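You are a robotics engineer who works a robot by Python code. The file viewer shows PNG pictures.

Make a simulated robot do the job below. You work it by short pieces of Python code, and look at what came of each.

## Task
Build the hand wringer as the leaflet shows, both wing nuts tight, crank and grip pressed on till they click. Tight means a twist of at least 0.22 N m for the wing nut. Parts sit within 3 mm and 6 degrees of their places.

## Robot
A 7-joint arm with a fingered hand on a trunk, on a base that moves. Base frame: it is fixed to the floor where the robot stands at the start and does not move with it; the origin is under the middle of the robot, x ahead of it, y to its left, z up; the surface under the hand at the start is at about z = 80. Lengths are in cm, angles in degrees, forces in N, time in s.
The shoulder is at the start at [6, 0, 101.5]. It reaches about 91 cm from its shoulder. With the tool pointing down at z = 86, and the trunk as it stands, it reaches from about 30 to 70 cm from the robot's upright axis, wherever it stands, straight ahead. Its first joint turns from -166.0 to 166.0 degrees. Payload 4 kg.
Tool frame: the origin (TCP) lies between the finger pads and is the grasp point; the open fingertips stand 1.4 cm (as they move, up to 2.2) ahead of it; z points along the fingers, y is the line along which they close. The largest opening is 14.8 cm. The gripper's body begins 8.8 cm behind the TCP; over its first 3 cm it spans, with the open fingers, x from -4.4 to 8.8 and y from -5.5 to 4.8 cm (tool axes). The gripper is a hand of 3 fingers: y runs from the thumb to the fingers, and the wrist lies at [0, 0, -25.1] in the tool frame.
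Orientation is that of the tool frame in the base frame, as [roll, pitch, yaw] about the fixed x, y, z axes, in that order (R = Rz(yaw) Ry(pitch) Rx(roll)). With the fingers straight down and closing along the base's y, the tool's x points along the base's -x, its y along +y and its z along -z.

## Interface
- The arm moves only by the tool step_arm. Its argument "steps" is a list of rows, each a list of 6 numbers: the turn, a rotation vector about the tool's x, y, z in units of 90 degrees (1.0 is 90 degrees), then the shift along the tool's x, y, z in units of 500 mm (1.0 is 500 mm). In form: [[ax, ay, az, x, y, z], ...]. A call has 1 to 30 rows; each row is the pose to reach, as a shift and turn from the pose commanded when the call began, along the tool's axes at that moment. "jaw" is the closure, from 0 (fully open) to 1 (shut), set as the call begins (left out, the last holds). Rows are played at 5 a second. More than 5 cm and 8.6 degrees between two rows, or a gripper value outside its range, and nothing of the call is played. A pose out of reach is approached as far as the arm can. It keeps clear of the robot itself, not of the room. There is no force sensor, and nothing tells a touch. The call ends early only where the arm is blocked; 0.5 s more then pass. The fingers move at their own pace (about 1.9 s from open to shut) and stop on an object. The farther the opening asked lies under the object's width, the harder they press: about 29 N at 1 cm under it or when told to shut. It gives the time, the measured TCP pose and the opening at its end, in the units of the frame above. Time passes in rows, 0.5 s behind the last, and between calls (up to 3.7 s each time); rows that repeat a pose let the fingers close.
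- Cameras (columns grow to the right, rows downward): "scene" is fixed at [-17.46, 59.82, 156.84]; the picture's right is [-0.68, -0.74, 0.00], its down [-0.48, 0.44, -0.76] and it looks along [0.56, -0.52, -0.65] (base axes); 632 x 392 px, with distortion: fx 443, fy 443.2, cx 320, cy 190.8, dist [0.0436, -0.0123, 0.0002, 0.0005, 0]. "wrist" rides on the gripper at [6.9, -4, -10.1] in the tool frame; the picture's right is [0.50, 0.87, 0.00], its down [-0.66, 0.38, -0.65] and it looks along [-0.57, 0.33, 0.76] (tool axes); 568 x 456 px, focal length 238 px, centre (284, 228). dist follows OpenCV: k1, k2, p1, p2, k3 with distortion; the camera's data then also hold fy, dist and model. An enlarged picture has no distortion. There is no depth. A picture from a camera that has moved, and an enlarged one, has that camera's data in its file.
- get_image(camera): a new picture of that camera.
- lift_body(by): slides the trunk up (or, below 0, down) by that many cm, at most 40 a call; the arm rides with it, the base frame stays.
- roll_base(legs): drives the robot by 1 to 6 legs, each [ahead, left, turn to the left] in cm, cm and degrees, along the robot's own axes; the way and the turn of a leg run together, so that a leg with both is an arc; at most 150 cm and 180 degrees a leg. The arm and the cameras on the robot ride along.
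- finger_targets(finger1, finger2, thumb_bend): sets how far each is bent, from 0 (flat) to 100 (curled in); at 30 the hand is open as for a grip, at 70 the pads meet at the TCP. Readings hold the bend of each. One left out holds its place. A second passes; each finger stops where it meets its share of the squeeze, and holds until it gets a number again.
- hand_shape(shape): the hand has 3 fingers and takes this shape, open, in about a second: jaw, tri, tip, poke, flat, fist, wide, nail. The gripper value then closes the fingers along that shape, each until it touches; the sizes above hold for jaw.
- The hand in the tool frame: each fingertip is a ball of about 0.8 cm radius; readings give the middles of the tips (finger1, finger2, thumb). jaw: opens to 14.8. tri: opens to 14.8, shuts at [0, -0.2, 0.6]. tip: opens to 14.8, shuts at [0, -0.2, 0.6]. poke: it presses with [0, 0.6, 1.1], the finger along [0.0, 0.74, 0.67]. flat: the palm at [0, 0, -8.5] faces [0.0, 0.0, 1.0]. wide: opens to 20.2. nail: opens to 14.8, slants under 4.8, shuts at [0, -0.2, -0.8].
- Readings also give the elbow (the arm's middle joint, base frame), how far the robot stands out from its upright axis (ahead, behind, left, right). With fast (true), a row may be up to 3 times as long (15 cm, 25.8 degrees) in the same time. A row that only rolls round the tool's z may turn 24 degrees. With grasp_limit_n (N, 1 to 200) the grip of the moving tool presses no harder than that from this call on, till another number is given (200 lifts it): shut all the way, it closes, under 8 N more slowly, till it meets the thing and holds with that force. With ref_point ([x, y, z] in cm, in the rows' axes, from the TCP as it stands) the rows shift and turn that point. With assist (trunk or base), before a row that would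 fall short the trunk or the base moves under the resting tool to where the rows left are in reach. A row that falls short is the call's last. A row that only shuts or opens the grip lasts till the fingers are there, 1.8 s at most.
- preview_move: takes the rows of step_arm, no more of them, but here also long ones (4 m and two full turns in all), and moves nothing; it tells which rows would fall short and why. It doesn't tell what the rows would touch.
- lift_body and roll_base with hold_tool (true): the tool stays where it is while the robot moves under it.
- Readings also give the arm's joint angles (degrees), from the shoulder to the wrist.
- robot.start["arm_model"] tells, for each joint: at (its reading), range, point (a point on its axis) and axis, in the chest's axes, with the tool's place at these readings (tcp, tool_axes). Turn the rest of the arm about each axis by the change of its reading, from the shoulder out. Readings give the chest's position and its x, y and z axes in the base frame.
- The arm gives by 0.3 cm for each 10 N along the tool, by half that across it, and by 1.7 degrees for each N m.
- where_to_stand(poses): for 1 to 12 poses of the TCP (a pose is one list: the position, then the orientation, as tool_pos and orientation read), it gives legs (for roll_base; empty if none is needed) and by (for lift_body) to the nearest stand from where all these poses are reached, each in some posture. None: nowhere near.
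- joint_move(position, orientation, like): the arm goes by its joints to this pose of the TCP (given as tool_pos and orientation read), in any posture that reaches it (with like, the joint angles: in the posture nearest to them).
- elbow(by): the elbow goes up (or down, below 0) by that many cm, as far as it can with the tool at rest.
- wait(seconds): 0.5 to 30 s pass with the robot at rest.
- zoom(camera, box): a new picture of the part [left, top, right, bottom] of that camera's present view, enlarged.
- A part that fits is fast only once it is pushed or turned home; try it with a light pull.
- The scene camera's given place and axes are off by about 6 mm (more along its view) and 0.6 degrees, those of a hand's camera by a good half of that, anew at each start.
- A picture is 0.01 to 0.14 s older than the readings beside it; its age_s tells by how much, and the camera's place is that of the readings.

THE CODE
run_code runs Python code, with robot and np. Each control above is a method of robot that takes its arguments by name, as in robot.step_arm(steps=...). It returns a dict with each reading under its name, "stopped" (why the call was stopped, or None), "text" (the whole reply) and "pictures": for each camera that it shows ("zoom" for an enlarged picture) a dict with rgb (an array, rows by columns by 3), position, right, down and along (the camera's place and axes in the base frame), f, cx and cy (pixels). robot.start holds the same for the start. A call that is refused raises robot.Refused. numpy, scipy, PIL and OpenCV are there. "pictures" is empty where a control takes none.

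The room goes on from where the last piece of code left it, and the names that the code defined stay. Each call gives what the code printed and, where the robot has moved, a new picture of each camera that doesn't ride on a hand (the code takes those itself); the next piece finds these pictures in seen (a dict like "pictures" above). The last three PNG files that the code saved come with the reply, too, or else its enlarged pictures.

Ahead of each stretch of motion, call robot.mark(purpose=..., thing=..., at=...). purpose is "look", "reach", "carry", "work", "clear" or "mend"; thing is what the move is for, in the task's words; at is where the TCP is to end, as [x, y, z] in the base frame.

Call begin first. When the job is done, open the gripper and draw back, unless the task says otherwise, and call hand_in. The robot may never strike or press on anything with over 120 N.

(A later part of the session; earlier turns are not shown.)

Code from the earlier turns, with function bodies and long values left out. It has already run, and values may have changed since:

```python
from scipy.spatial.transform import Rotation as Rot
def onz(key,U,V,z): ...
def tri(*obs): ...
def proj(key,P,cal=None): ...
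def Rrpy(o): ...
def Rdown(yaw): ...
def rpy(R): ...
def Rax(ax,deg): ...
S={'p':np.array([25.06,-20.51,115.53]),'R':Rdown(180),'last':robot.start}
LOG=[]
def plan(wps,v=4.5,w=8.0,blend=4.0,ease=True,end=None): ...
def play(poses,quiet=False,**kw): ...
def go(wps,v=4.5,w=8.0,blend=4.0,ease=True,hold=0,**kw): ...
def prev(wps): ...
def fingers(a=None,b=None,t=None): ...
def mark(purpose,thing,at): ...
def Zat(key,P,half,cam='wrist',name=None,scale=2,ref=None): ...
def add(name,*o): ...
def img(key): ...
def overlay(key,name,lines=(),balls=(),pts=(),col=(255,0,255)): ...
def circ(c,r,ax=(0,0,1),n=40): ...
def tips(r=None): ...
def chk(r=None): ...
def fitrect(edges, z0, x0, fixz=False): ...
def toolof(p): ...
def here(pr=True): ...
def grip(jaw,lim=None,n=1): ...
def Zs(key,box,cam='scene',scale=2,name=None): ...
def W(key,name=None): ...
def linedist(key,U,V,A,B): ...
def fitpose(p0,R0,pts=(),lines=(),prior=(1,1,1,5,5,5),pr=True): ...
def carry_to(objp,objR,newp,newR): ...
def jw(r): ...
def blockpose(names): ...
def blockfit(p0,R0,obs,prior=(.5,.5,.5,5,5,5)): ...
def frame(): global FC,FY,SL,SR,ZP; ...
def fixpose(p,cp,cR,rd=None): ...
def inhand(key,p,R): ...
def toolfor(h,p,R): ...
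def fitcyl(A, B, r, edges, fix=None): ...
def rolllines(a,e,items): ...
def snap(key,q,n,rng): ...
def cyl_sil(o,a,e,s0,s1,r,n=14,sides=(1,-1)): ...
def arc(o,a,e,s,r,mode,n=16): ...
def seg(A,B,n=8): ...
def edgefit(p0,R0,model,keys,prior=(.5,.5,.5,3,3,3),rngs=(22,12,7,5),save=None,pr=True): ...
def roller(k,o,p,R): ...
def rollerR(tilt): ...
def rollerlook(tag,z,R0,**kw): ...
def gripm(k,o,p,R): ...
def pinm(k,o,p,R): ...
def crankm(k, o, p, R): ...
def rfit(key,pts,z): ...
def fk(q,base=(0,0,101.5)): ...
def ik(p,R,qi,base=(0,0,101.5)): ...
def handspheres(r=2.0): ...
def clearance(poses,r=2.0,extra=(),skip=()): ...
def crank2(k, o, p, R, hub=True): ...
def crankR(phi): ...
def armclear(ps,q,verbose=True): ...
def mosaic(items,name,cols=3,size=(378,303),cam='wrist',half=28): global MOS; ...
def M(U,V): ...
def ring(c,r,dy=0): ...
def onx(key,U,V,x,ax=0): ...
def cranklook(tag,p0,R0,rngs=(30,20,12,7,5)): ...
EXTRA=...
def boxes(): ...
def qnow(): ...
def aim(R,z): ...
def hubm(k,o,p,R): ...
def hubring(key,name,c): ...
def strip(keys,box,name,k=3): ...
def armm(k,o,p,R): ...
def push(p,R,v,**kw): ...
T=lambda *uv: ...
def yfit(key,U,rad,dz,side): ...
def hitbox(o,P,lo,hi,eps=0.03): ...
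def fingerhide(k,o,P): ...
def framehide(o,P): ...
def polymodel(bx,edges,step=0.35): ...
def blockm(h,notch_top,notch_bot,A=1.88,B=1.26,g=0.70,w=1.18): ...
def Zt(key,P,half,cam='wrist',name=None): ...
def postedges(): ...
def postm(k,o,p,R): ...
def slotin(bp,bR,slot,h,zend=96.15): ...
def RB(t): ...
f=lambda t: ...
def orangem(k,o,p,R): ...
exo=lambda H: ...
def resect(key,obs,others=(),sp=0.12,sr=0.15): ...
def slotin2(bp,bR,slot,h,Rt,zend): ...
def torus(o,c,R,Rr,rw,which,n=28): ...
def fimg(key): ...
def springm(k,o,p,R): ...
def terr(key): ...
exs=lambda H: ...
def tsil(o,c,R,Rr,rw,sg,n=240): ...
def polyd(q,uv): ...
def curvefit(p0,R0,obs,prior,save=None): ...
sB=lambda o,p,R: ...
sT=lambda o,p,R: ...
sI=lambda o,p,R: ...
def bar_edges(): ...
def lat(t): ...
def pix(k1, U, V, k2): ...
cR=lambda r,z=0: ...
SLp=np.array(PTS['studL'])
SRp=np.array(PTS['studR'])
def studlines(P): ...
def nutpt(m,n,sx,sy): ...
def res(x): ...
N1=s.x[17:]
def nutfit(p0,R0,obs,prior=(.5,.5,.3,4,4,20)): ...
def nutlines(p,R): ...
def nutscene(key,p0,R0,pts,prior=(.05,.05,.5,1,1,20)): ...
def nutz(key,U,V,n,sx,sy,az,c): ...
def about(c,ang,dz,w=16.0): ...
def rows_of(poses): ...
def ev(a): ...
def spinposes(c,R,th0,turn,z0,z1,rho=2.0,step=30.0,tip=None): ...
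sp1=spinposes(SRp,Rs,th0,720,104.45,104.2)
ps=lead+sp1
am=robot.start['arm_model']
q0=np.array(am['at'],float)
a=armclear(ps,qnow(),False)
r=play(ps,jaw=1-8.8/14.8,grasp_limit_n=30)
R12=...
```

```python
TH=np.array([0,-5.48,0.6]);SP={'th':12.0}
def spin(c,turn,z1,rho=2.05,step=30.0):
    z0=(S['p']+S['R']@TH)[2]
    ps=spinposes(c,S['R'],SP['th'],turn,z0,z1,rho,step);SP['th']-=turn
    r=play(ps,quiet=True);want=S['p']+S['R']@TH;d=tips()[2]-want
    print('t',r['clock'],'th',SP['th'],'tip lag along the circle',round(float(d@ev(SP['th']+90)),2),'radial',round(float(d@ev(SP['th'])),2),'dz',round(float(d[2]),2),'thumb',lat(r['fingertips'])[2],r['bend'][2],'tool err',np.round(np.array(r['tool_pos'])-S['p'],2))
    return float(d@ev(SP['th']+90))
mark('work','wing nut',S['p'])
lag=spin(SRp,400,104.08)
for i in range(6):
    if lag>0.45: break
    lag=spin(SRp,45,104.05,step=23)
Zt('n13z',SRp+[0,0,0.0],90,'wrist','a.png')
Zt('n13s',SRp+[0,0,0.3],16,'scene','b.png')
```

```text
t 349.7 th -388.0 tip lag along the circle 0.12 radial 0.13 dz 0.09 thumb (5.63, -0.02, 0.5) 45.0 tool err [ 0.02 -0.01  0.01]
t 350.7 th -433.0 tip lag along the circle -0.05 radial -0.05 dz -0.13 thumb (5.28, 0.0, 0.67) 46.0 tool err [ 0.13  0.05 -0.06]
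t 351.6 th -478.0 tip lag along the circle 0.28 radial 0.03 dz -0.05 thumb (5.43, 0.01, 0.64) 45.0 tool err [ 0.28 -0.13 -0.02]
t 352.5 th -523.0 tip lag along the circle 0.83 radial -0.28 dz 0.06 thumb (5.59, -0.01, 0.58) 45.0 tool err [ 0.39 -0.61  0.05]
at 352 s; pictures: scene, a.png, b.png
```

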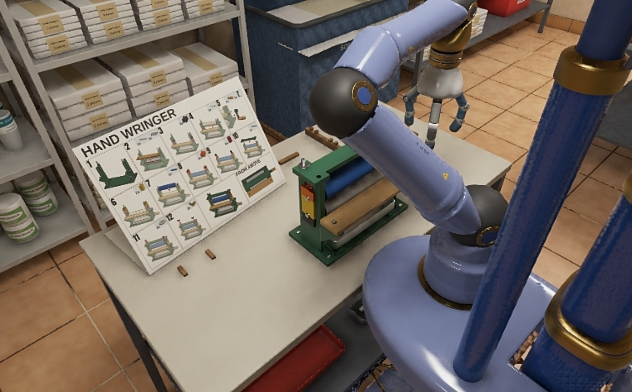

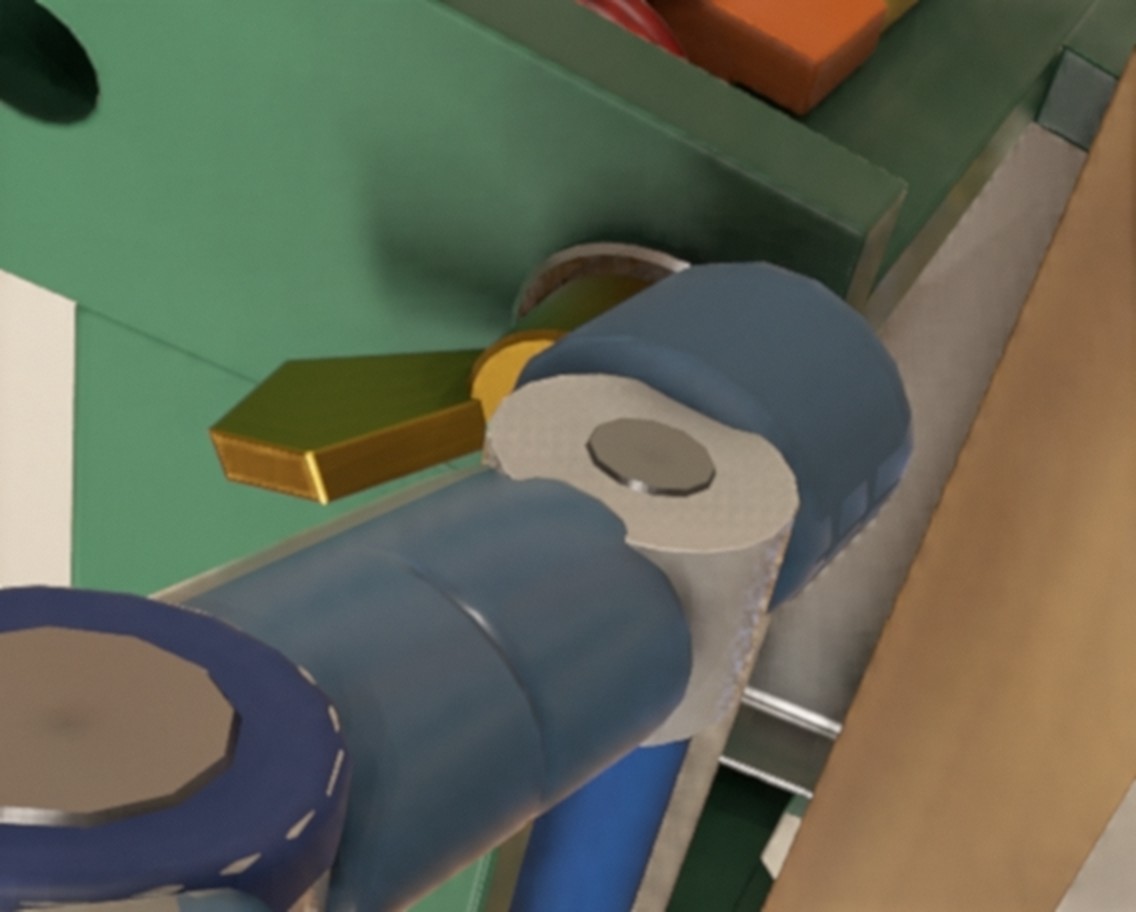

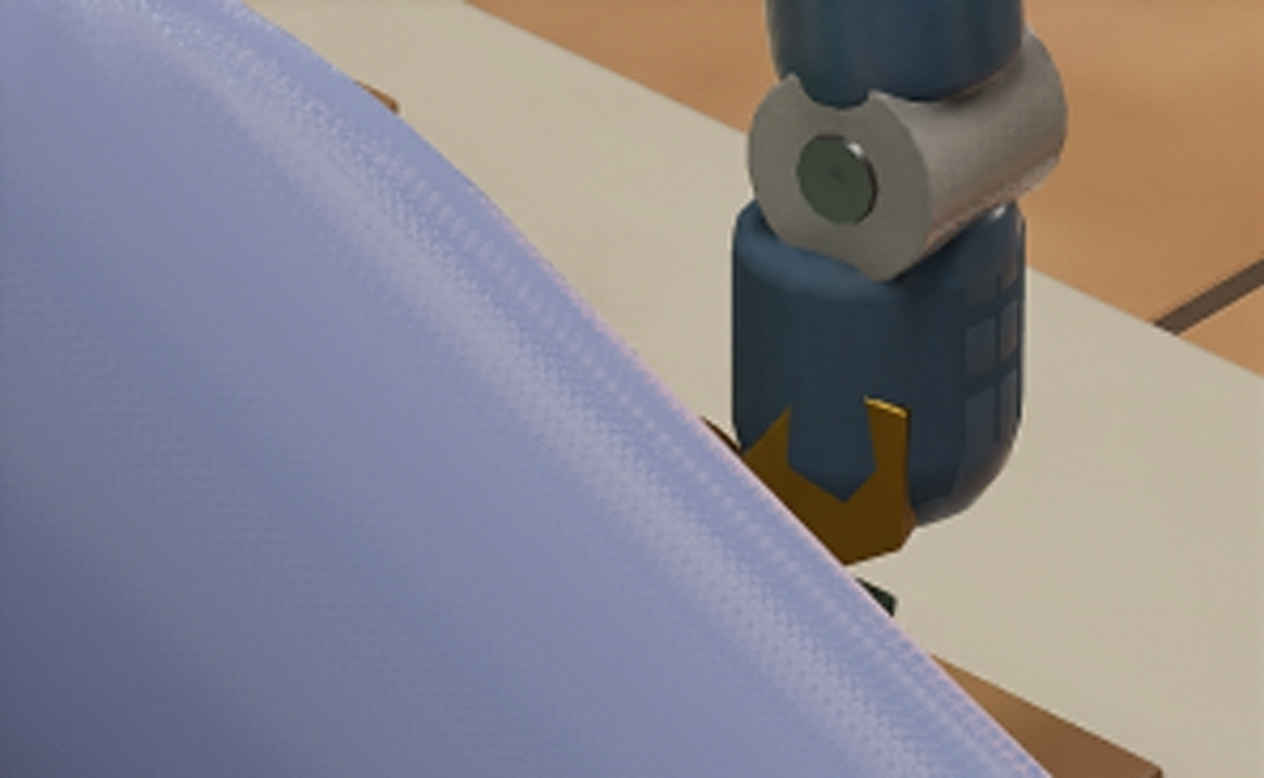

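```python
for p_,R_,r in LOG[-5:]:
    Rm=Rrpy(r['orientation']);e=np.degrees(Rot.from_matrix(Rm@R_.T).as_rotvec())
    tp_=np.array(r['tool_pos'])+Rm@np.array(r['fingertips'][2])
    print(r['clock'],'err',np.round(np.array(r['tool_pos'])-p_,2),'rot err',e.round(2),'tip rel',(tp_-SRp).round(2),'az',round(np.degrees(np.arctan2(*(tp_-SRp)[[1,0]])),1),r['joint angles'])
p13,R13=nutfit(SRp+[0,0,-1.56],Rax([0,0,1],190),[('n13z',[('B',-1,1,291,361),('C',-1,1,209,430),('C',-1,-1,226,478),('D',-1,1,309,452),('D',-1,-1,327,502)])],(.1,.1,.1,.3,.3,30))
overlay('n13z','a.png',lines=nutlines(p13,R13),balls=[(tips()[2],0.8),(tips()[2],0.55)])
overlay('n13s','b.png',lines=nutlines(p13,R13),balls=[(tips()[2],0.8),(tips()[2],0.55)])
print(R13.T@(tips()[2]-p13))
```

```text
346.4 err [-0.07 -0.05  0.06] rot err [0.09 0.21 0.2 ] tip rel [2.16 0.41 0.21] az 10.6 [122.9, -50.9, 52.5, 120.8, 38.1, 94.9, 96.9]
349.7 err [ 0.02 -0.01  0.01] rot err [0.09 0.21 0.3 ] tip rel [ 1.98 -0.92  0.14] az -24.9 [125.1, -49.6, 53.5, 120.6, 37.8, 93.5, 95.4]
350.7 err [ 0.13  0.05 -0.06] rot err [0.1  0.01 0.  ] tip rel [ 0.53 -1.92 -0.11] az -74.6 [125.7, -48.2, 52.7, 121.5, 36.5, 92.2, 93.7]
351.6 err [ 0.28 -0.13 -0.02] rot err [ 0.01 -0.1  -0.1 ] tip rel [-0.73 -1.97 -0.03] az -110.3 [125.2, -48.7, 50.1, 123.2, 35.3, 92.3, 91.7]
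352.5 err [ 0.39 -0.61  0.05] rot err [-0.3   0.09 -1.2 ] tip rel [-1.45 -1.31  0.08] az -138.0 [123.2, -50.2, 47.5, 125.0, 34.6, 93.0, 92.0]
pos [ 32.91 -11.77 102.52] rpy [   0.05    0.   -156.66] delta [-0.12  0.12  0.06 -0.04 -0.02 13.34] sd [0.04 0.08 0.07 0.3  0.29 1.86] 
 res [-0.5  0.  -0.2  0.1  0.7  0.4 -0.3 -0.5  0.  -0.6]
[1.79 0.78 1.59]
at 352 s; pictures: a.png, b.png
```

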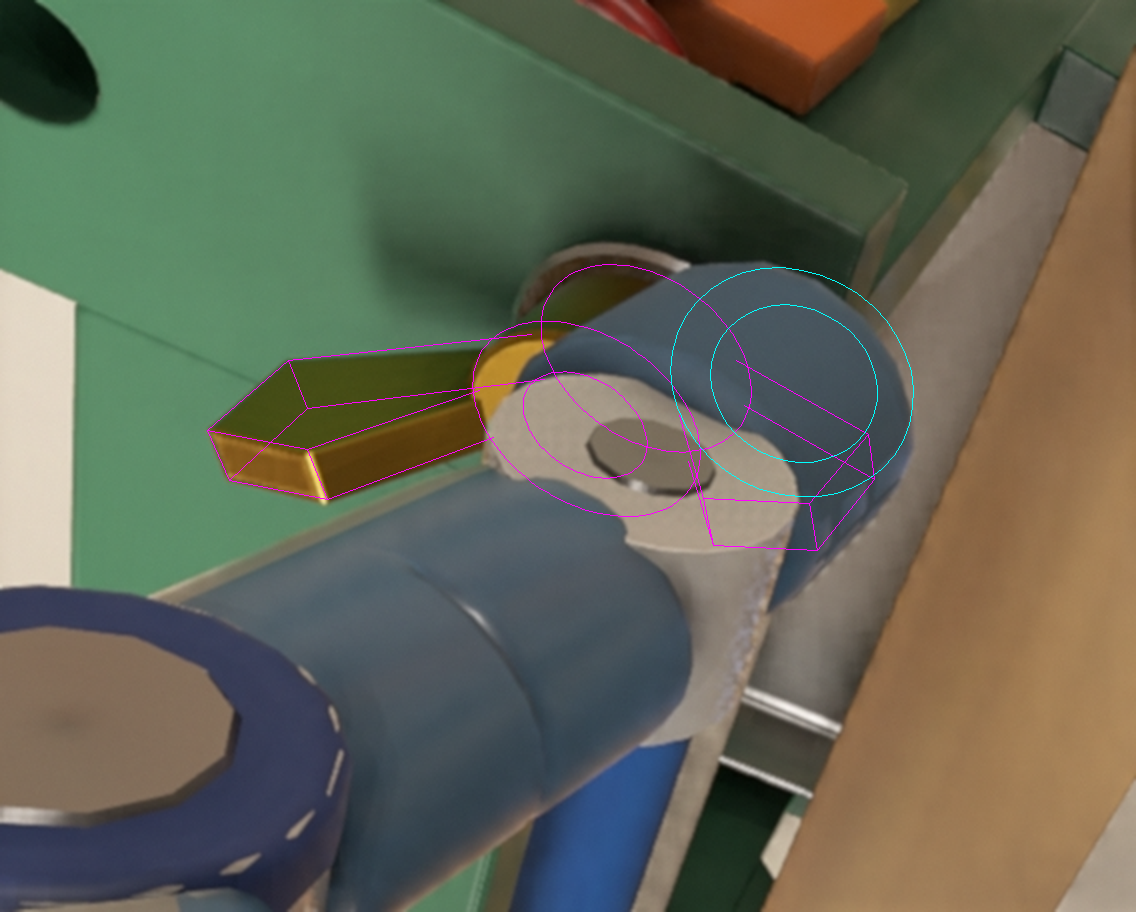

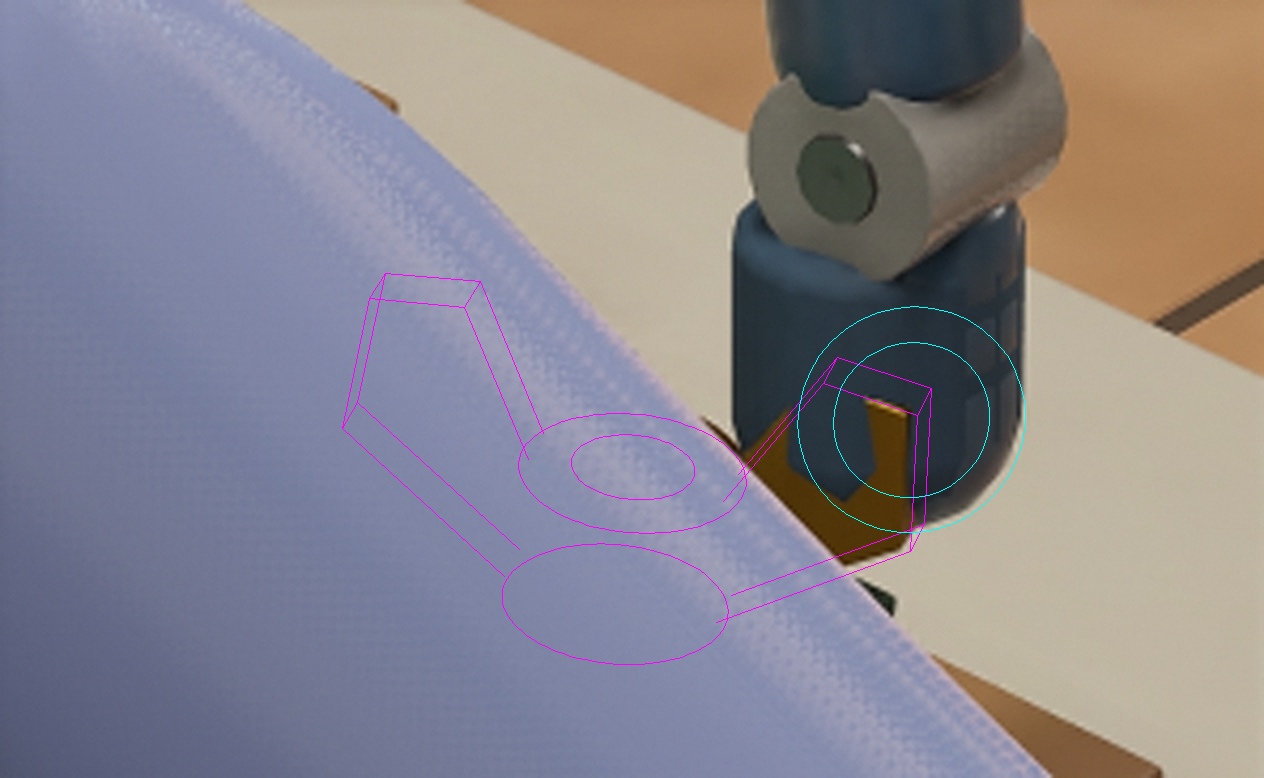

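```python
for p_,R_,r in LOG[-5:]:
    a,B,_=fk(np.array(r['joint angles']));C=np.array(r['chest axes']).T
    a2=np.array(r['chest position'])+C@(a-[0,0,101.5]);B2=C@B
    print(r['clock'],'chest',r['chest position'],np.degrees(Rot.from_matrix(C).as_rotvec()).round(3),r['robot x, y, heading'],'| fk-cmd',(a-p_).round(2),np.degrees(Rot.from_matrix(B@R_.T).as_rotvec()).round(2),'| meas-fk',(np.array(r['tool_pos'])-a2).round(2),np.degrees(Rot.from_matrix(Rrpy(r['orientation'])@B2.T).as_rotvec()).round(2))
print('earlier loaded poses')
for i,(p_,R_,r) in enumerate(LOG):
    e=np.array(r['tool_pos'])-p_;w=np.degrees(Rot.from_matrix(R_.T@Rrpy(r['orientation'])).as_rotvec())
    if np.linalg.norm(e)>0.4 or np.linalg.norm(w)>0.8: print(i,r['clock'],'tool-frame err',(R_.T@e).round(2),w.round(2),r['fingertips'])
```

```text
346.4 chest [-0.1, -0.07, 101.43] [-0.02 -0.01  0.01] [0.01, -0.06, -0.1] | fk-cmd [-0.07 -0.08  0.16] [0.13 0.08 0.14] | meas-fk [ 0.09  0.1  -0.04] [-0.03  0.13  0.05]
349.7 chest [0.1, 0.06, 101.57] [-0.02  0.01  0.01] [0.01, -0.06, -0.1] | fk-cmd [ 0.06 -0.08  0.07] [0.06 0.03 0.19] | meas-fk [-0.14 -0.   -0.13] [0.05 0.16 0.11]
350.7 chest [0.11, 0.04, 101.57] [-0.01  0.02  0.  ] [0.01, -0.06, -0.1] | fk-cmd [ 0.12 -0.02  0.03] [ 0.1  -0.09  0.15] | meas-fk [-0.1   0.02 -0.15] [ 0.02  0.08 -0.15]
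351.6 chest [-0.05, -0.04, 101.56] [ 0.01  0.05 -0.01] [0.02, -0.06, -0.1] | fk-cmd [ 0.19 -0.15  0.12] [-0.09 -0.08 -0.11] | meas-fk [ 0.14  0.06 -0.18] [ 0.09 -0.07  0.02]
352.5 chest [0.06, -0.11, 101.45] [ 0.07  0.07 -0.03] [0.02, -0.08, -0.1] | fk-cmd [ 0.29 -0.39  0.13] [-0.32 -0.06 -1.17] | meas-fk [ 0.04 -0.09  0.02] [-0.05  0.07 -0.01]
earlier loaded poses
35 92.2 tool-frame err [-0.04  0.07 -0.54] [0.04 0.22 0.09] [[1.2, 0.75, 0.49], [-1.64, 0.9, 0.6], [0.01, -1.24, 0.43]]
36 93.0 tool-frame err [ 0.2  -0.04 -0.78] [-0.05  0.32  0.29] [[1.15, 0.59, 0.3], [-1.82, 0.83, 0.53], [0.04, -1.31, 0.32]]
54 139.6 tool-frame err [ 0.11  0.04 -0.43] [-0.  -0.1  0.2] [[1.51, 0.88, 0.66], [-1.58, 0.84, 0.57], [0.0, -1.83, 0.55]]
55 141.4 tool-frame err [ 0.07 -0.05 -0.88] [-0.1  0.2  0.1] [[1.5, 0.91, 1.02], [-1.8, 1.0, 0.98], [-0.05, -1.62, 0.88]]
58 147.2 tool-frame err [-0.04  0.23 -1.53] [-0.2  0.2  0. ] [[0.8, 0.35, 0.62], [-0.73, 0.39, 0.49], [-0.02, -0.84, 0.54]]
80 204.4 tool-frame err [-0.13 -0.33 -0.49] [ 0.21  0.04 -0.12] [[3.88, 2.6, 0.65], [-4.06, 2.59, 0.45], [-0.04, -3.17, 1.08]]
144 352.5 tool-frame err [ 0.63 -0.36 -0.05] [-0.1  0.3  1.2] [[4.35, 2.52, 0.66], [-4.52, 2.55, 0.58], [-0.01, -5.59, 0.58]]
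at 352 s; pictures: none, as the robot has not moved
```

```python
def load(tag=''):
    p_,R_,r=LOG[-1];a,B,_=fk(np.array(r['joint angles']))
    e=(a-p_)-np.array([0.06,-0.07,0.08]);w=np.degrees(Rot.from_matrix(Rrpy(r['orientation'])@R_.T).as_rotvec())
    print(tag,'arm give',e.round(2),'-> N',round(np.linalg.norm(e[:2])/0.015,0),'| twist',w.round(2),'| thumb',lat(r['fingertips'])[2],r['bend'][2],'chest',np.degrees(Rot.from_matrix(np.array(r['chest axes']).T).as_rotvec()).round(2))
r=go([(S['p']+0.5*ev(110),S['R'])],v=0.25,ease=False);load();print(tips()[2]-SRp)
Zt('n14z',SRp+[0,0,0.0],90,'wrist','a.png')
Zt('n14s',SRp+[0,0,0.3],16,'scene','b.png')
```

```text
t 353.4 pos [ 25.66 -12.97 104.63] ori [-179.9, -0.4, -88.5] | err [ 0.23 -0.65 -0.02] [-0.4  -0.12 -1.7 ] | open 8.32 bend [47.0, 46.0, 49.0] | q [122.4, -50.8, 46.4, 125.8, 34.4, 93.2, 92.0] trunk [-45.0, 14.0] stopped None
 arm give [ 0.05 -0.42  0.03] -> N 28.0 | twist [-0.4  -0.12 -1.7 ] | thumb (4.8, 0.01, 0.57) 49.0 chest [ 0.08  0.04 -0.01]
[-2.57 -0.97  0.04]
at 353 s; pictures: scene, a.png, b.png
```

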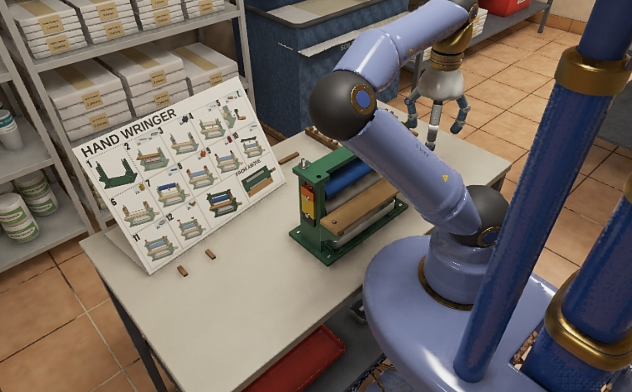

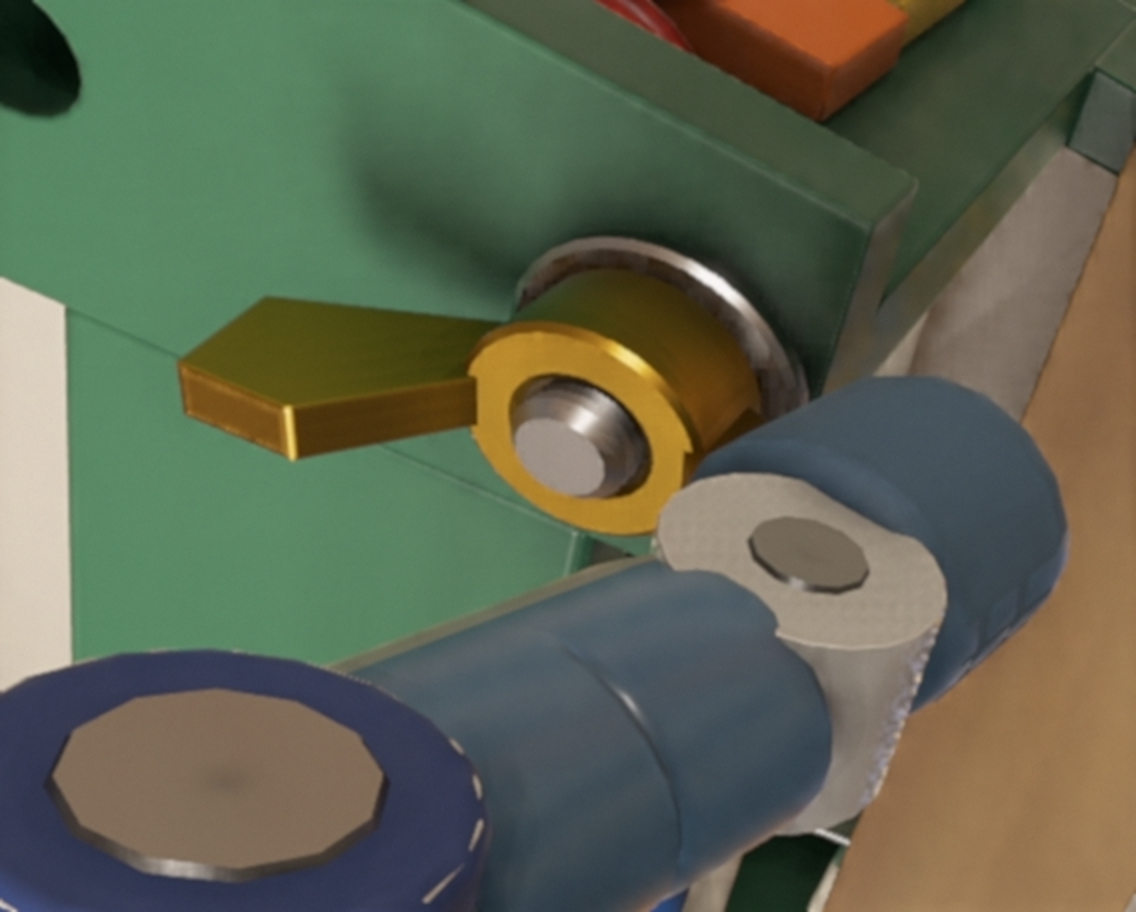

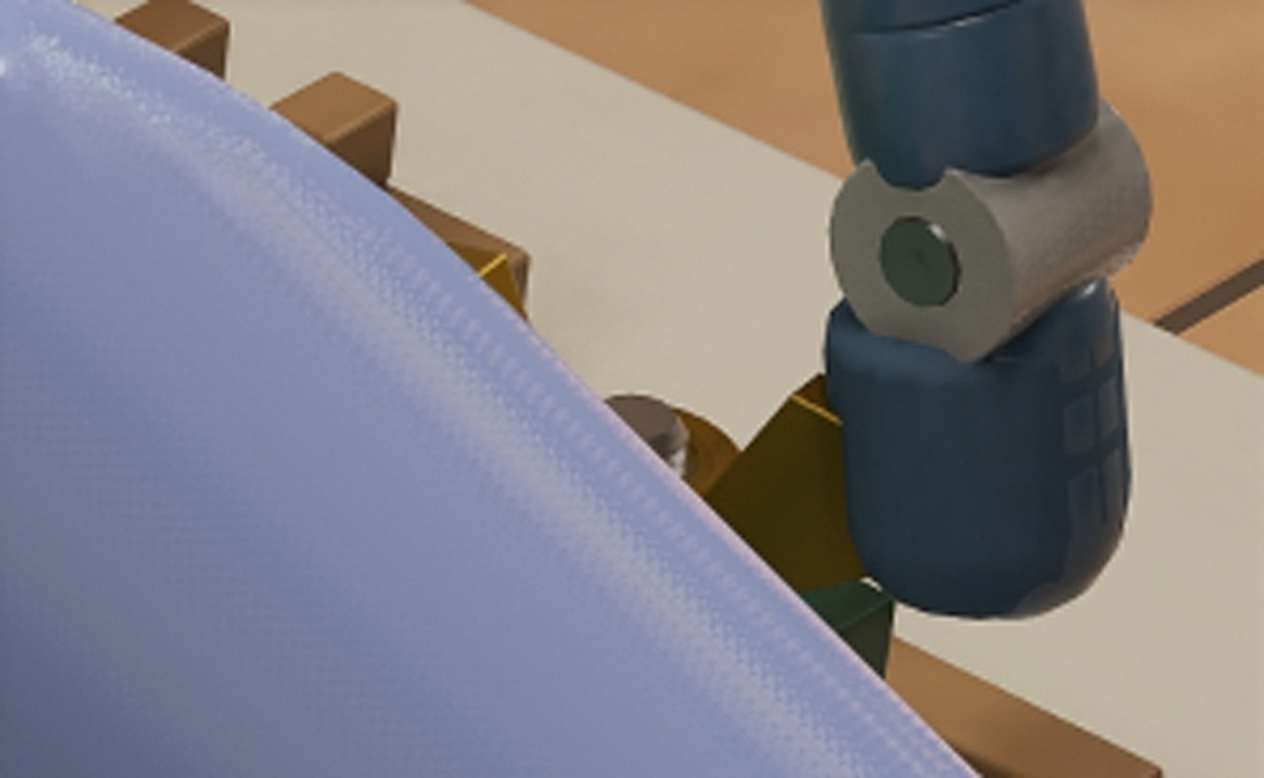

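```python
resect('n14z',[(SRp,559,459)])
p14,R14=nutfit(SRp+[0,0,-1.56],Rax([0,0,1],190),[('n14z',[('B',-1,1,267,296),('C',-1,1,177,362),('C',-1,-1,184,416),('D',-1,1,288,405),('D',-1,-1,295,461)]),('n14s',[('D',1,-1,792,396),('D',-1,-1,478,277)])],(.03,.03,.2,.3,.3,30))
print('plate edge',onz('w8',405,245,80.03),onz('w8',362,0,80.03),'tray rim',onz('m3',236,340,83.5),onz('m3',200,352,83.5),onz('m4',70,460,83.5),tri(('m3',196,352),('m4',66,460)))
n1=np.array([N1[0],N1[1],80.03]);Rn1=Rdown(N1[2]+60)
EXTRA['nutR']=([30.8,-14.1,102.2],[35.2,-9.7,104.9]);EXTRA['tray']=([30,-11,81],[40.4,12.2,84.2])
pa=S['p']+1.3*ev(-75)+[0,0,0.2]
wps=[(pa,S['R'],1.2),(pa+[0,0,3.6],S['R'],2.5),(np.array([38,-12,109]),Rdown(-20)),(np.array([46.3,-11.6,104]),Rdown(35)),(n1+[0.3,0,11],Rn1),(n1+[0,0,5.6],Rn1,2.5)]
ps=plan(wps,4.5,8.4,2.5);print(len(ps))
clearance(ps[2:8],5.3);clearance(ps[8:]+[(n1+[0,0,1.6],Rn1)],2.5)
r=robot.preview_move(steps=rows_of(ps[:30]));print(r['text'][:100])
a=armclear(ps+[(n1+[0,0,1.6],Rn1)],qnow(),False);print([round(float(x[2]),1) for x in a],a[-1])
for p_,R_ in ps[:10]: print(p_,rpy(R_)[2],(p_+R_@TH-SRp).round(1))
```

```text
dp [ 0.02 -0.18 -0.13 -0.08  0.01 -0.02] [ 0.1 -0.4]
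pos [ 33.01 -11.89 102.47] rpy [  -0.04   -0.02 -172.2 ] delta [-0.02 -0.   -0.    0.03  0.03 -2.2 ] sd [0.02 0.02 0.02 0.28 0.27 0.93] 
 res [-0.2 -0.2 -0.5 -0.  -0.4 -0.3 -0.1  0.8 -0.5 -0.2  0.7  0.7 -0.2  0.3]
plate edge [ 41.74 -13.55  80.03] [41.94 -9.1  80.03] tray rim [41.32 -9.03 83.5 ] [40.18 -9.92 83.5 ] [ 39.94 -10.24  83.5 ] (array([40.44, -9.52, 84.05]), [0.008809653899176236, 0.008809653899169616])
23
{'studR': (2.9, 0), 'nutR': (1.9, 0)} 6
{'cheekR': (1.5, 15), 'studR': (3.4, 0), 'roller': (2.6, 15), 'table': (0.2, 15), 'crankhub': (3.8, 15), 'yelR': (3.0, 15), 'blue2': (2.6, 14), 'postsprings': (3.6, 14), 'topbar': (3.2, 13), 'padR': (1.6, 13), 'base': (0.7, 15), 'nutR': (2.3, 2), 'tray': (0.9, 15)} 16
every row is in reach
fingertips at the last pose, as now bent (base frame): [[49.8, -9.8, 85.0], [4
[15.9, 15.9, 16.0, 16.1, 16.2, 16.2, 16.2, 16.2, 16.2, 16.2, 16.2, 16.2, 16.2, 16.2, 16.2, 16.2, 16.2, 16.2, 16.1, 13.1, 10.3, 8.0, 7.0, 4.0] (array([153., -39., 126., 116.,  43.,  48., -14.]), np.float64(0.0), np.float64(4.0), array([ 28.,   8., 126.]), array([ 45., -12., 107.]))
[ 25.59 -12.95 104.75] -86.8 [-2.  -0.8  0.1]
[ 25.76 -13.58 106.24] -86.8 [-1.8 -1.4  1.6]
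[ 26.35 -13.5  108.22] -84.94144145044983 [-1.2 -1.1  3.6]
[ 27.63 -13.34 108.53] -76.61569958634327 [-0.1 -0.2  3.9]
[ 29.15 -13.14 108.6 ] -68.28995772223662 [1.2 0.8 4. ]
[ 30.68 -12.95 108.67] -59.96421585813001 [2.4 1.7 4. ]
[ 32.2  -12.75 108.74] -51.63847399402341 [3.5 2.5 4.1]
[ 33.73 -12.55 108.81] -43.312732129916824 [4.5 3.3 4.2]
[ 35.25 -12.35 108.88] -34.98699026581022 [5.4 4.  4.2]
[ 36.76 -12.17 108.86] -26.661248401703617 [6.2 4.6 4.2]
at 353 s; pictures: scene
```

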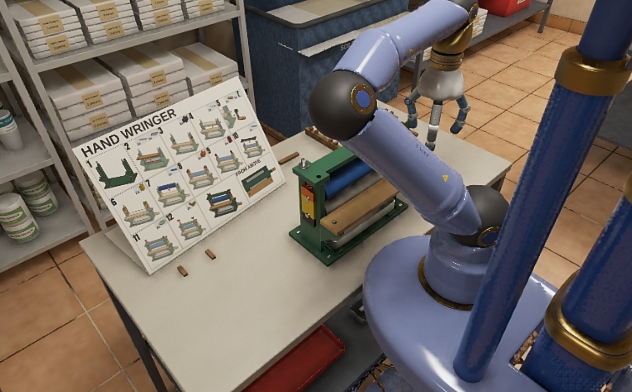

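```python
pa=S['p']+1.7*ev(-80)
mark('clear','wing nut',pa+[0,0,3.6])
r=go([(pa,S['R'],1.0),(pa+[0,0,3.6],S['R'],2.0)],blend=0.5,ease=False)
Zt('n15z',SRp+[0,0,0.0],60,'wrist','c.png')
wps=[(np.array([38,-12.5,109]),Rdown(-20)),(np.array([46.3,-11.6,104]),Rdown(35)),(n1+[0.3,0,11],Rn1),(n1+[0,0,5.6],Rn1,2.5)]
ps=plan(wps,4.5,8.4,2.5)
r=robot.preview_move(steps=rows_of(ps));print(r['text'][:30]);assert 'every row' in r['text']
mark('reach','wing nut',n1+[0,0,1.6])
r=play(ps,jaw=1-2*(2.5-0.8)/14.8,grasp_limit_n=9);print(lat(r['fingertips']),r['elbow'])
a=armclear([(n1+[0,0,z],Rn1) for z in (5.6,3,1.6)],qnow(),False);print(a)
W('n16','a.png')
Zt('n16z',n1+[0,0,1.2],50,'wrist','b.png')
```

```text
t 354.6 pos [ 25.82 -14.19 108.18] ori [180.0, 0.0, -86.7] | err [ 0.1  -0.19 -0.07] [-0.  -0.   0.1] | open 8.7 bend [47.0, 46.0, 47.0] | q [124.6, -46.9, 46.0, 118.5, 31.9, 96.8, 91.7] trunk [-45.0, 14.0] stopped None
every row is in reach
fingerti
t 359.3 pos [ 44.93 -11.68  85.79] ori [-179.8, 0.1, 50.5] | err [-0.12 -0.08  0.16] [ 0.05  0.22 -0.26] | open 3.25 bend [61.0, 61.0, 61.0] | q [148.9, -35.6, 119.2, 114.7, 39.2, 53.5, -11.0] trunk [-45.0, 14.0] stopped None
[(2.65, 0.01, 0.6), (2.53, 0.06, 0.55), (2.54, 0.0, 0.58)] [25.96, 8.25, 128.04]
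[(array([149., -36., 119., 115.,  39.,  53., -11.]), np.float64(0.0), np.float64(7.0), array([ 26.,   8., 128.]), array([ 45., -12., 111.])), (array([151., -38., 123., 116.,  43.,  50., -14.]), np.float64(0.0), np.float64(5.0), array([ 27.,   8., 127.]), array([ 45., -12., 108.])), (array([153., -39., 124., 116.,  45.,  48., -15.]), np.float64(0.0), np.float64(4.0), array([ 28.,   8., 126.]), array([ 45., -12., 107.]))]
at 359 s; pictures: scene, c.png, a.png, b.png
```

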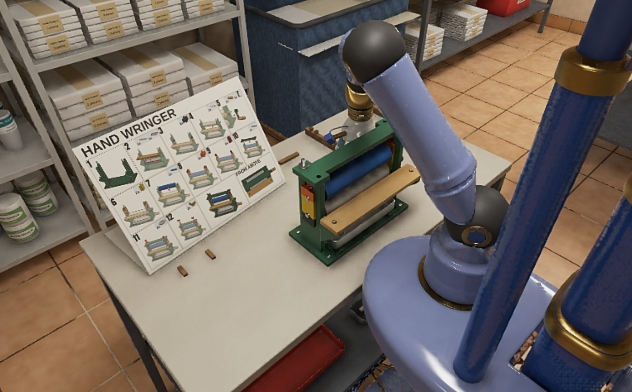

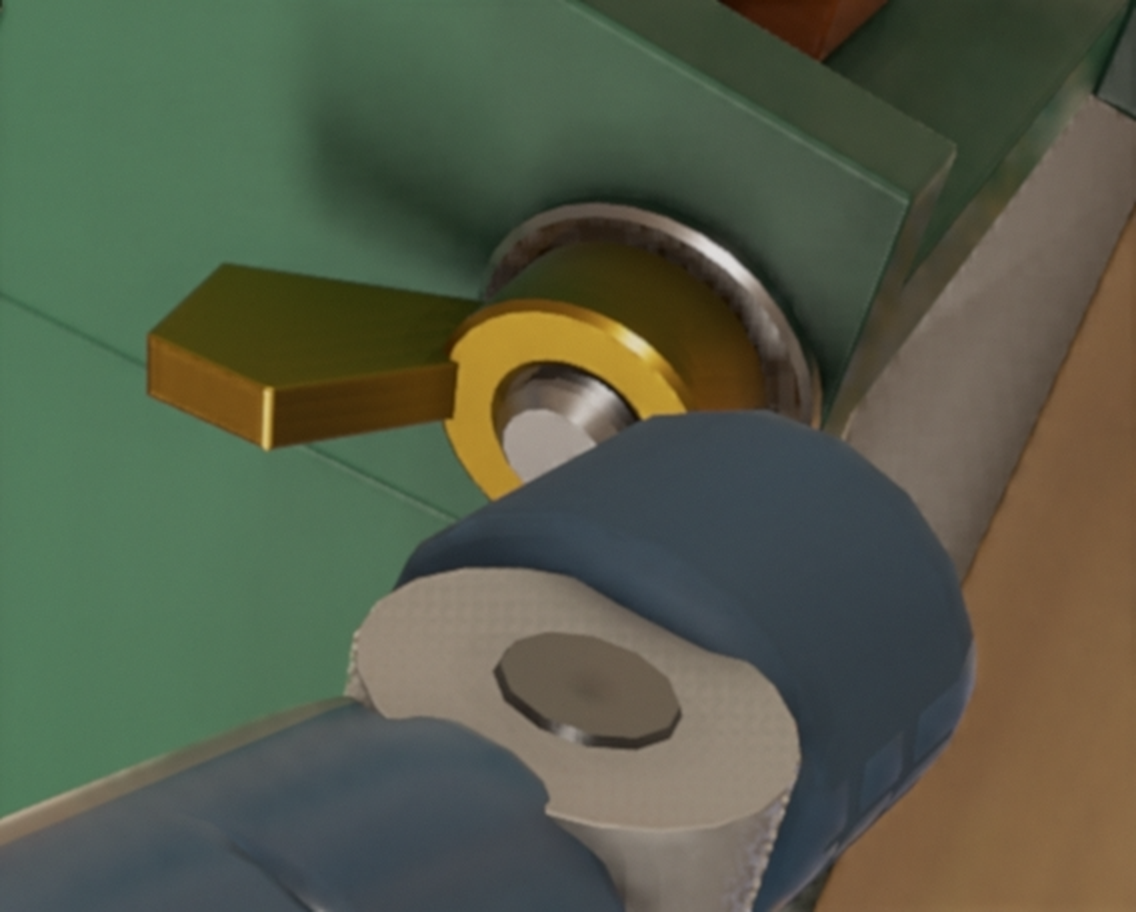

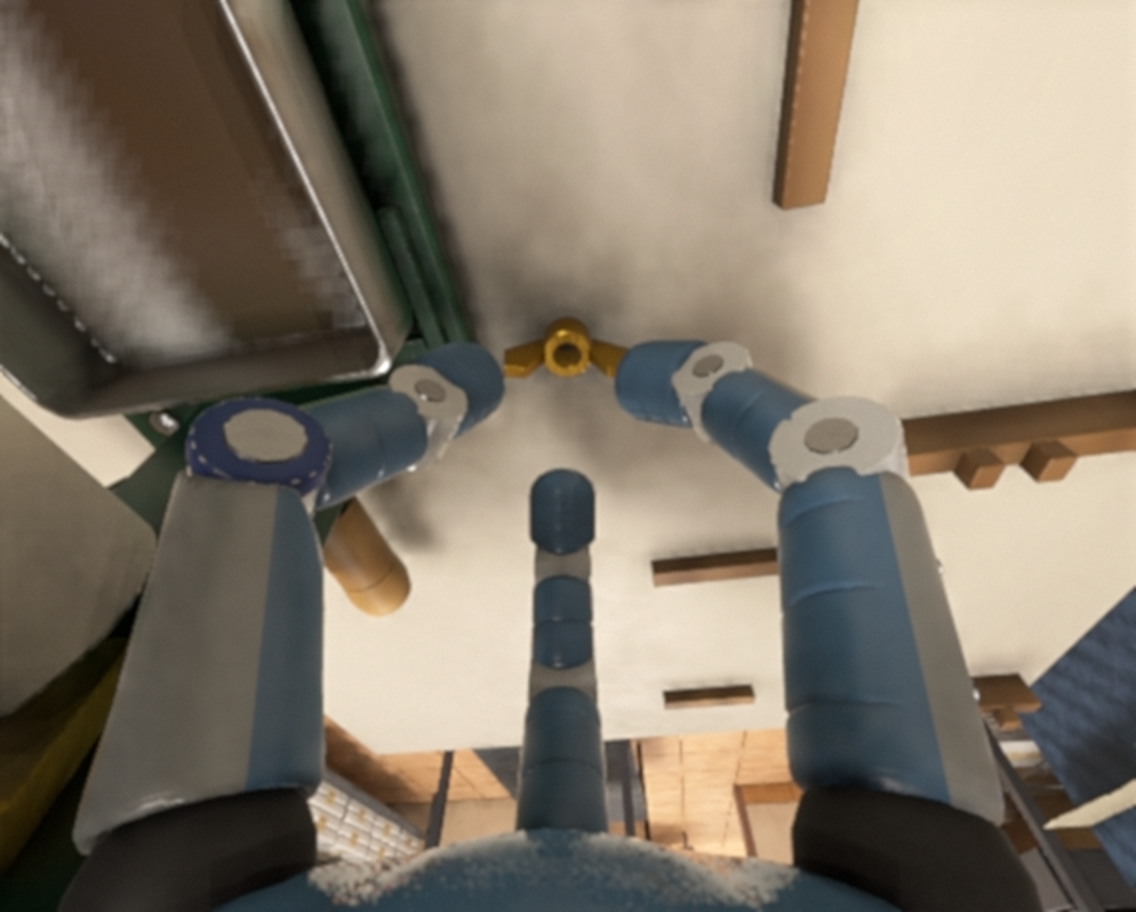

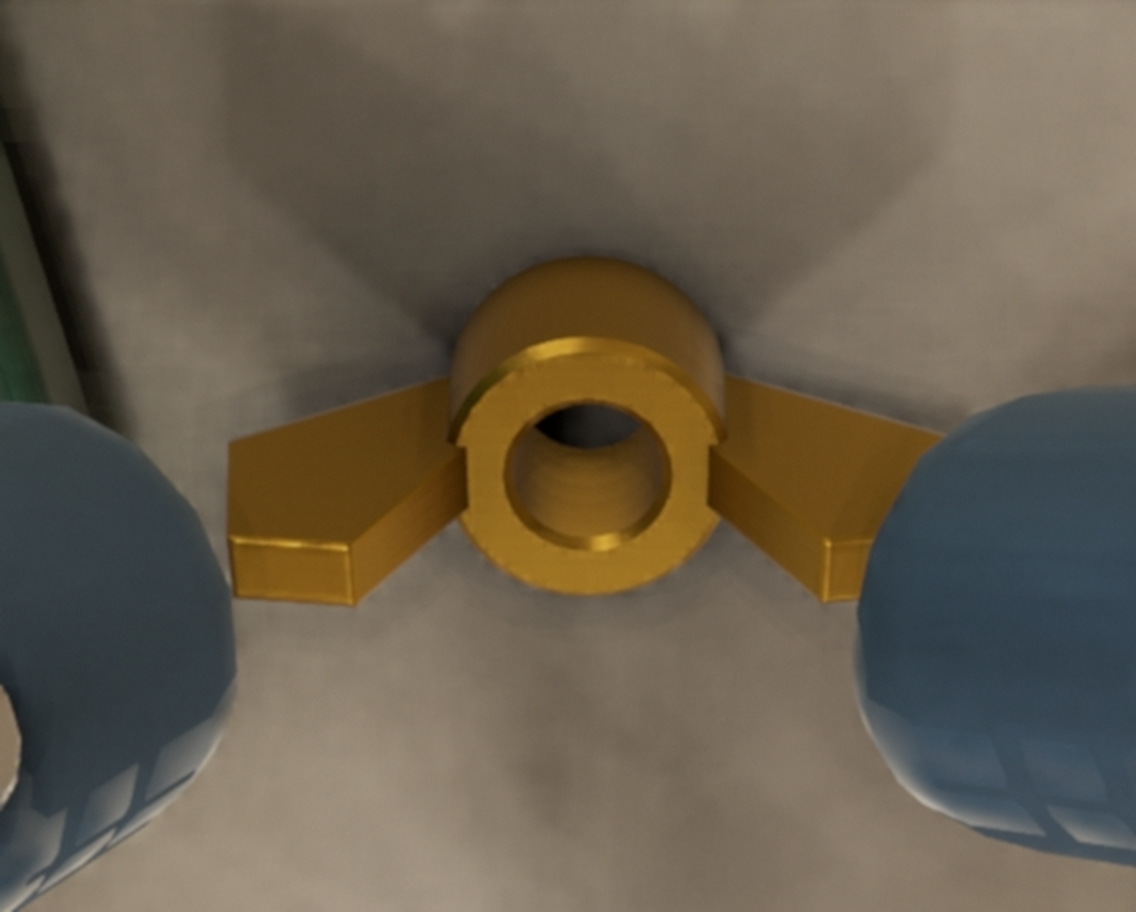

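```python
p,R=nutfit(n1,Rax([0,0,1],N1[2]),[('n16z',[('B',-1,1,229,442),('C',-1,1,229,538),('C',-1,-1,234,598),('D',-1,1,351,544),('D',-1,-1,355,605),('D',1,1,827,540),('D',1,-1,823,603),('O',0,0,587,474)])],(.5,.5,.03,.2,.2,10))
az=rpy(R)[2];Rn1=Rdown(az+60);G=p.copy();G[2]=81.6
r=go([(G+[0,0,1.0],Rn1),(G,Rn1,0.5)],v=1.4,blend=0.3);print(lat(r['fingertips']))
r=fingers(68.3,68.3,68.3);print(lat(r['fingertips']))
Zt('n17z',n1+[0,0,1.3],60,'wrist','a.png')
```

```text
pos [ 45.14 -11.68  80.03] rpy [ 0.    0.01 -9.22] delta [ 0.1  -0.07 -0.    0.    0.01  0.03] sd [0.01 0.02 0.03 0.2  0.2  0.53] 
 res [ 0.1 -0.1 -0.4 -0.1 -0.1 -0.  -0.   0.2  0.1  0.1  0.   0.1  0.1 -0.2  0.3  0.1]
t 360.9 pos [ 45.06 -11.74  81.59] ori [-179.8, 0.1, 50.5] | err [-0.08 -0.06 -0.01] [ 0.05  0.22 -0.28] | open 3.25 bend [61.0, 61.0, 61.0] | q [149.0, -43.7, 118.3, 115.9, 50.0, 52.5, -19.0] trunk [-45.0, 14.0] stopped None
[(2.65, 0.01, 0.6), (2.53, 0.06, 0.55), (2.54, 0.0, 0.58)]
t 362.2 pos [ 45.16 -11.64  81.57] ori [-179.9, 0.0, 50.5] | err [ 0.02  0.04 -0.03] [ 0.06  0.08 -0.28] | open 1.03 bend [65.0, 65.0, 68.0] | q [149.0, -43.6, 118.3, 115.9, 50.0, 52.5, -19.0] trunk [-45.0, 14.0] stopped None
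tips [[1.45, 0.86, 0.77], [-1.43, 0.79, 0.73], [-0.02, -1.2, 0.63]]
[(1.69, 0.02, 0.77), (1.63, 0.03, 0.73), (1.2, -0.02, 0.63)]
at 362 s; pictures: scene, a.png
```

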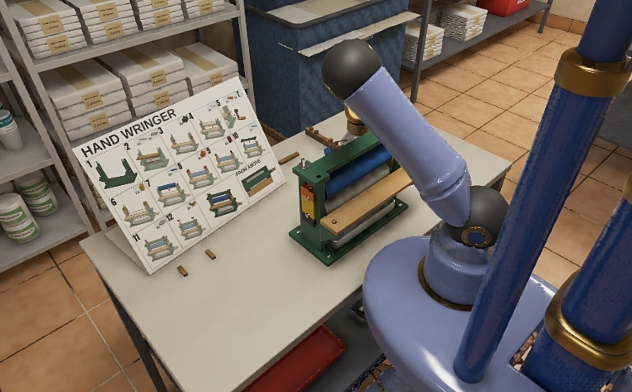

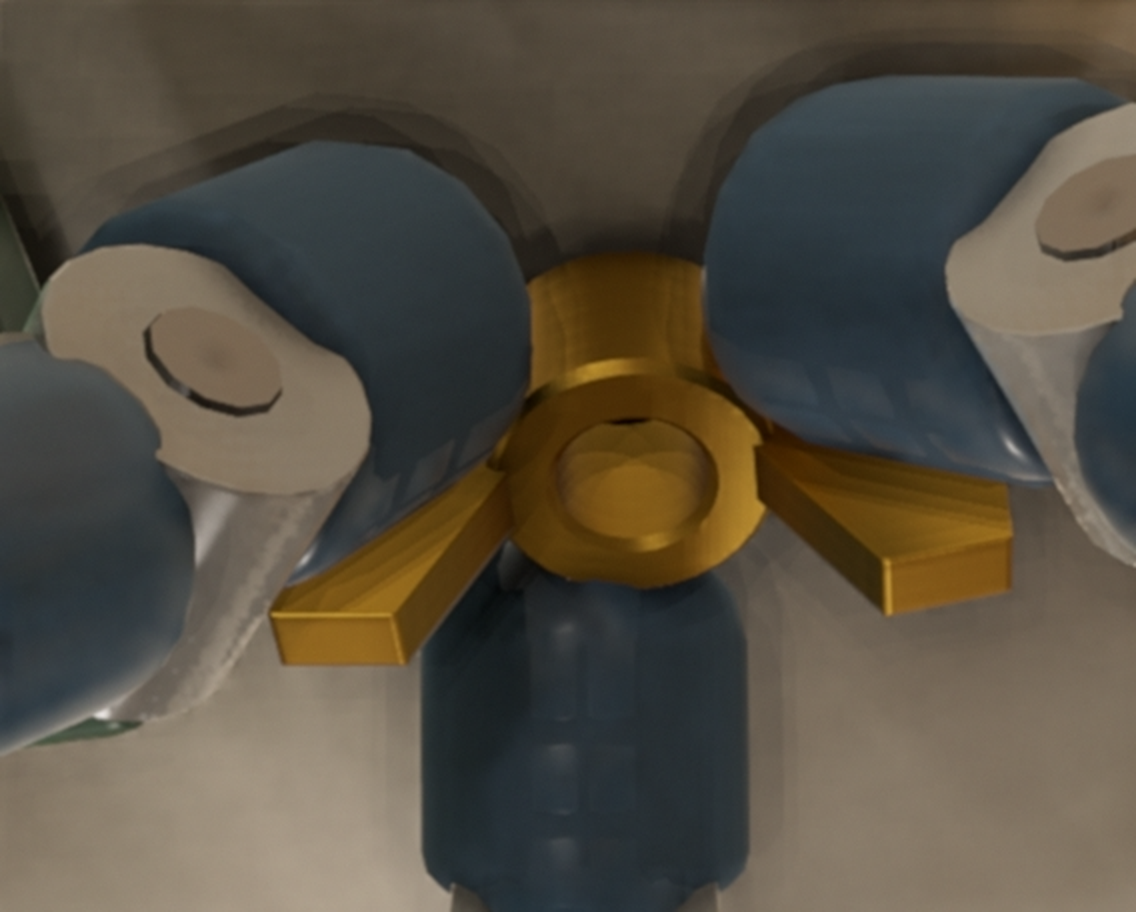

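```python
mark('carry','wing nut',SLp+[0,0,0.4])
r=go([(S['p']+[0,0,3.0],S['R'])],v=1.2);print(lat(r['fingertips']))
Zt('n18z',n1+[0,0,4.3],60,'wrist','a.png')
```

```text
t 363.5 pos [ 45.22 -11.78  84.66] ori [-179.9, 0.1, 50.5] | err [ 0.08 -0.1   0.06] [-0.01  0.14 -0.28] | open 0.83 bend [66.0, 65.0, 67.0] | q [146.4, -41.1, 114.3, 114.9, 46.4, 55.9, -16.6] trunk [-45.0, 14.0] stopped None
[(1.45, 0.02, 0.7), (1.51, 0.01, 0.78), (1.12, 0.03, 0.5)]
at 363 s; pictures: scene, a.png
```

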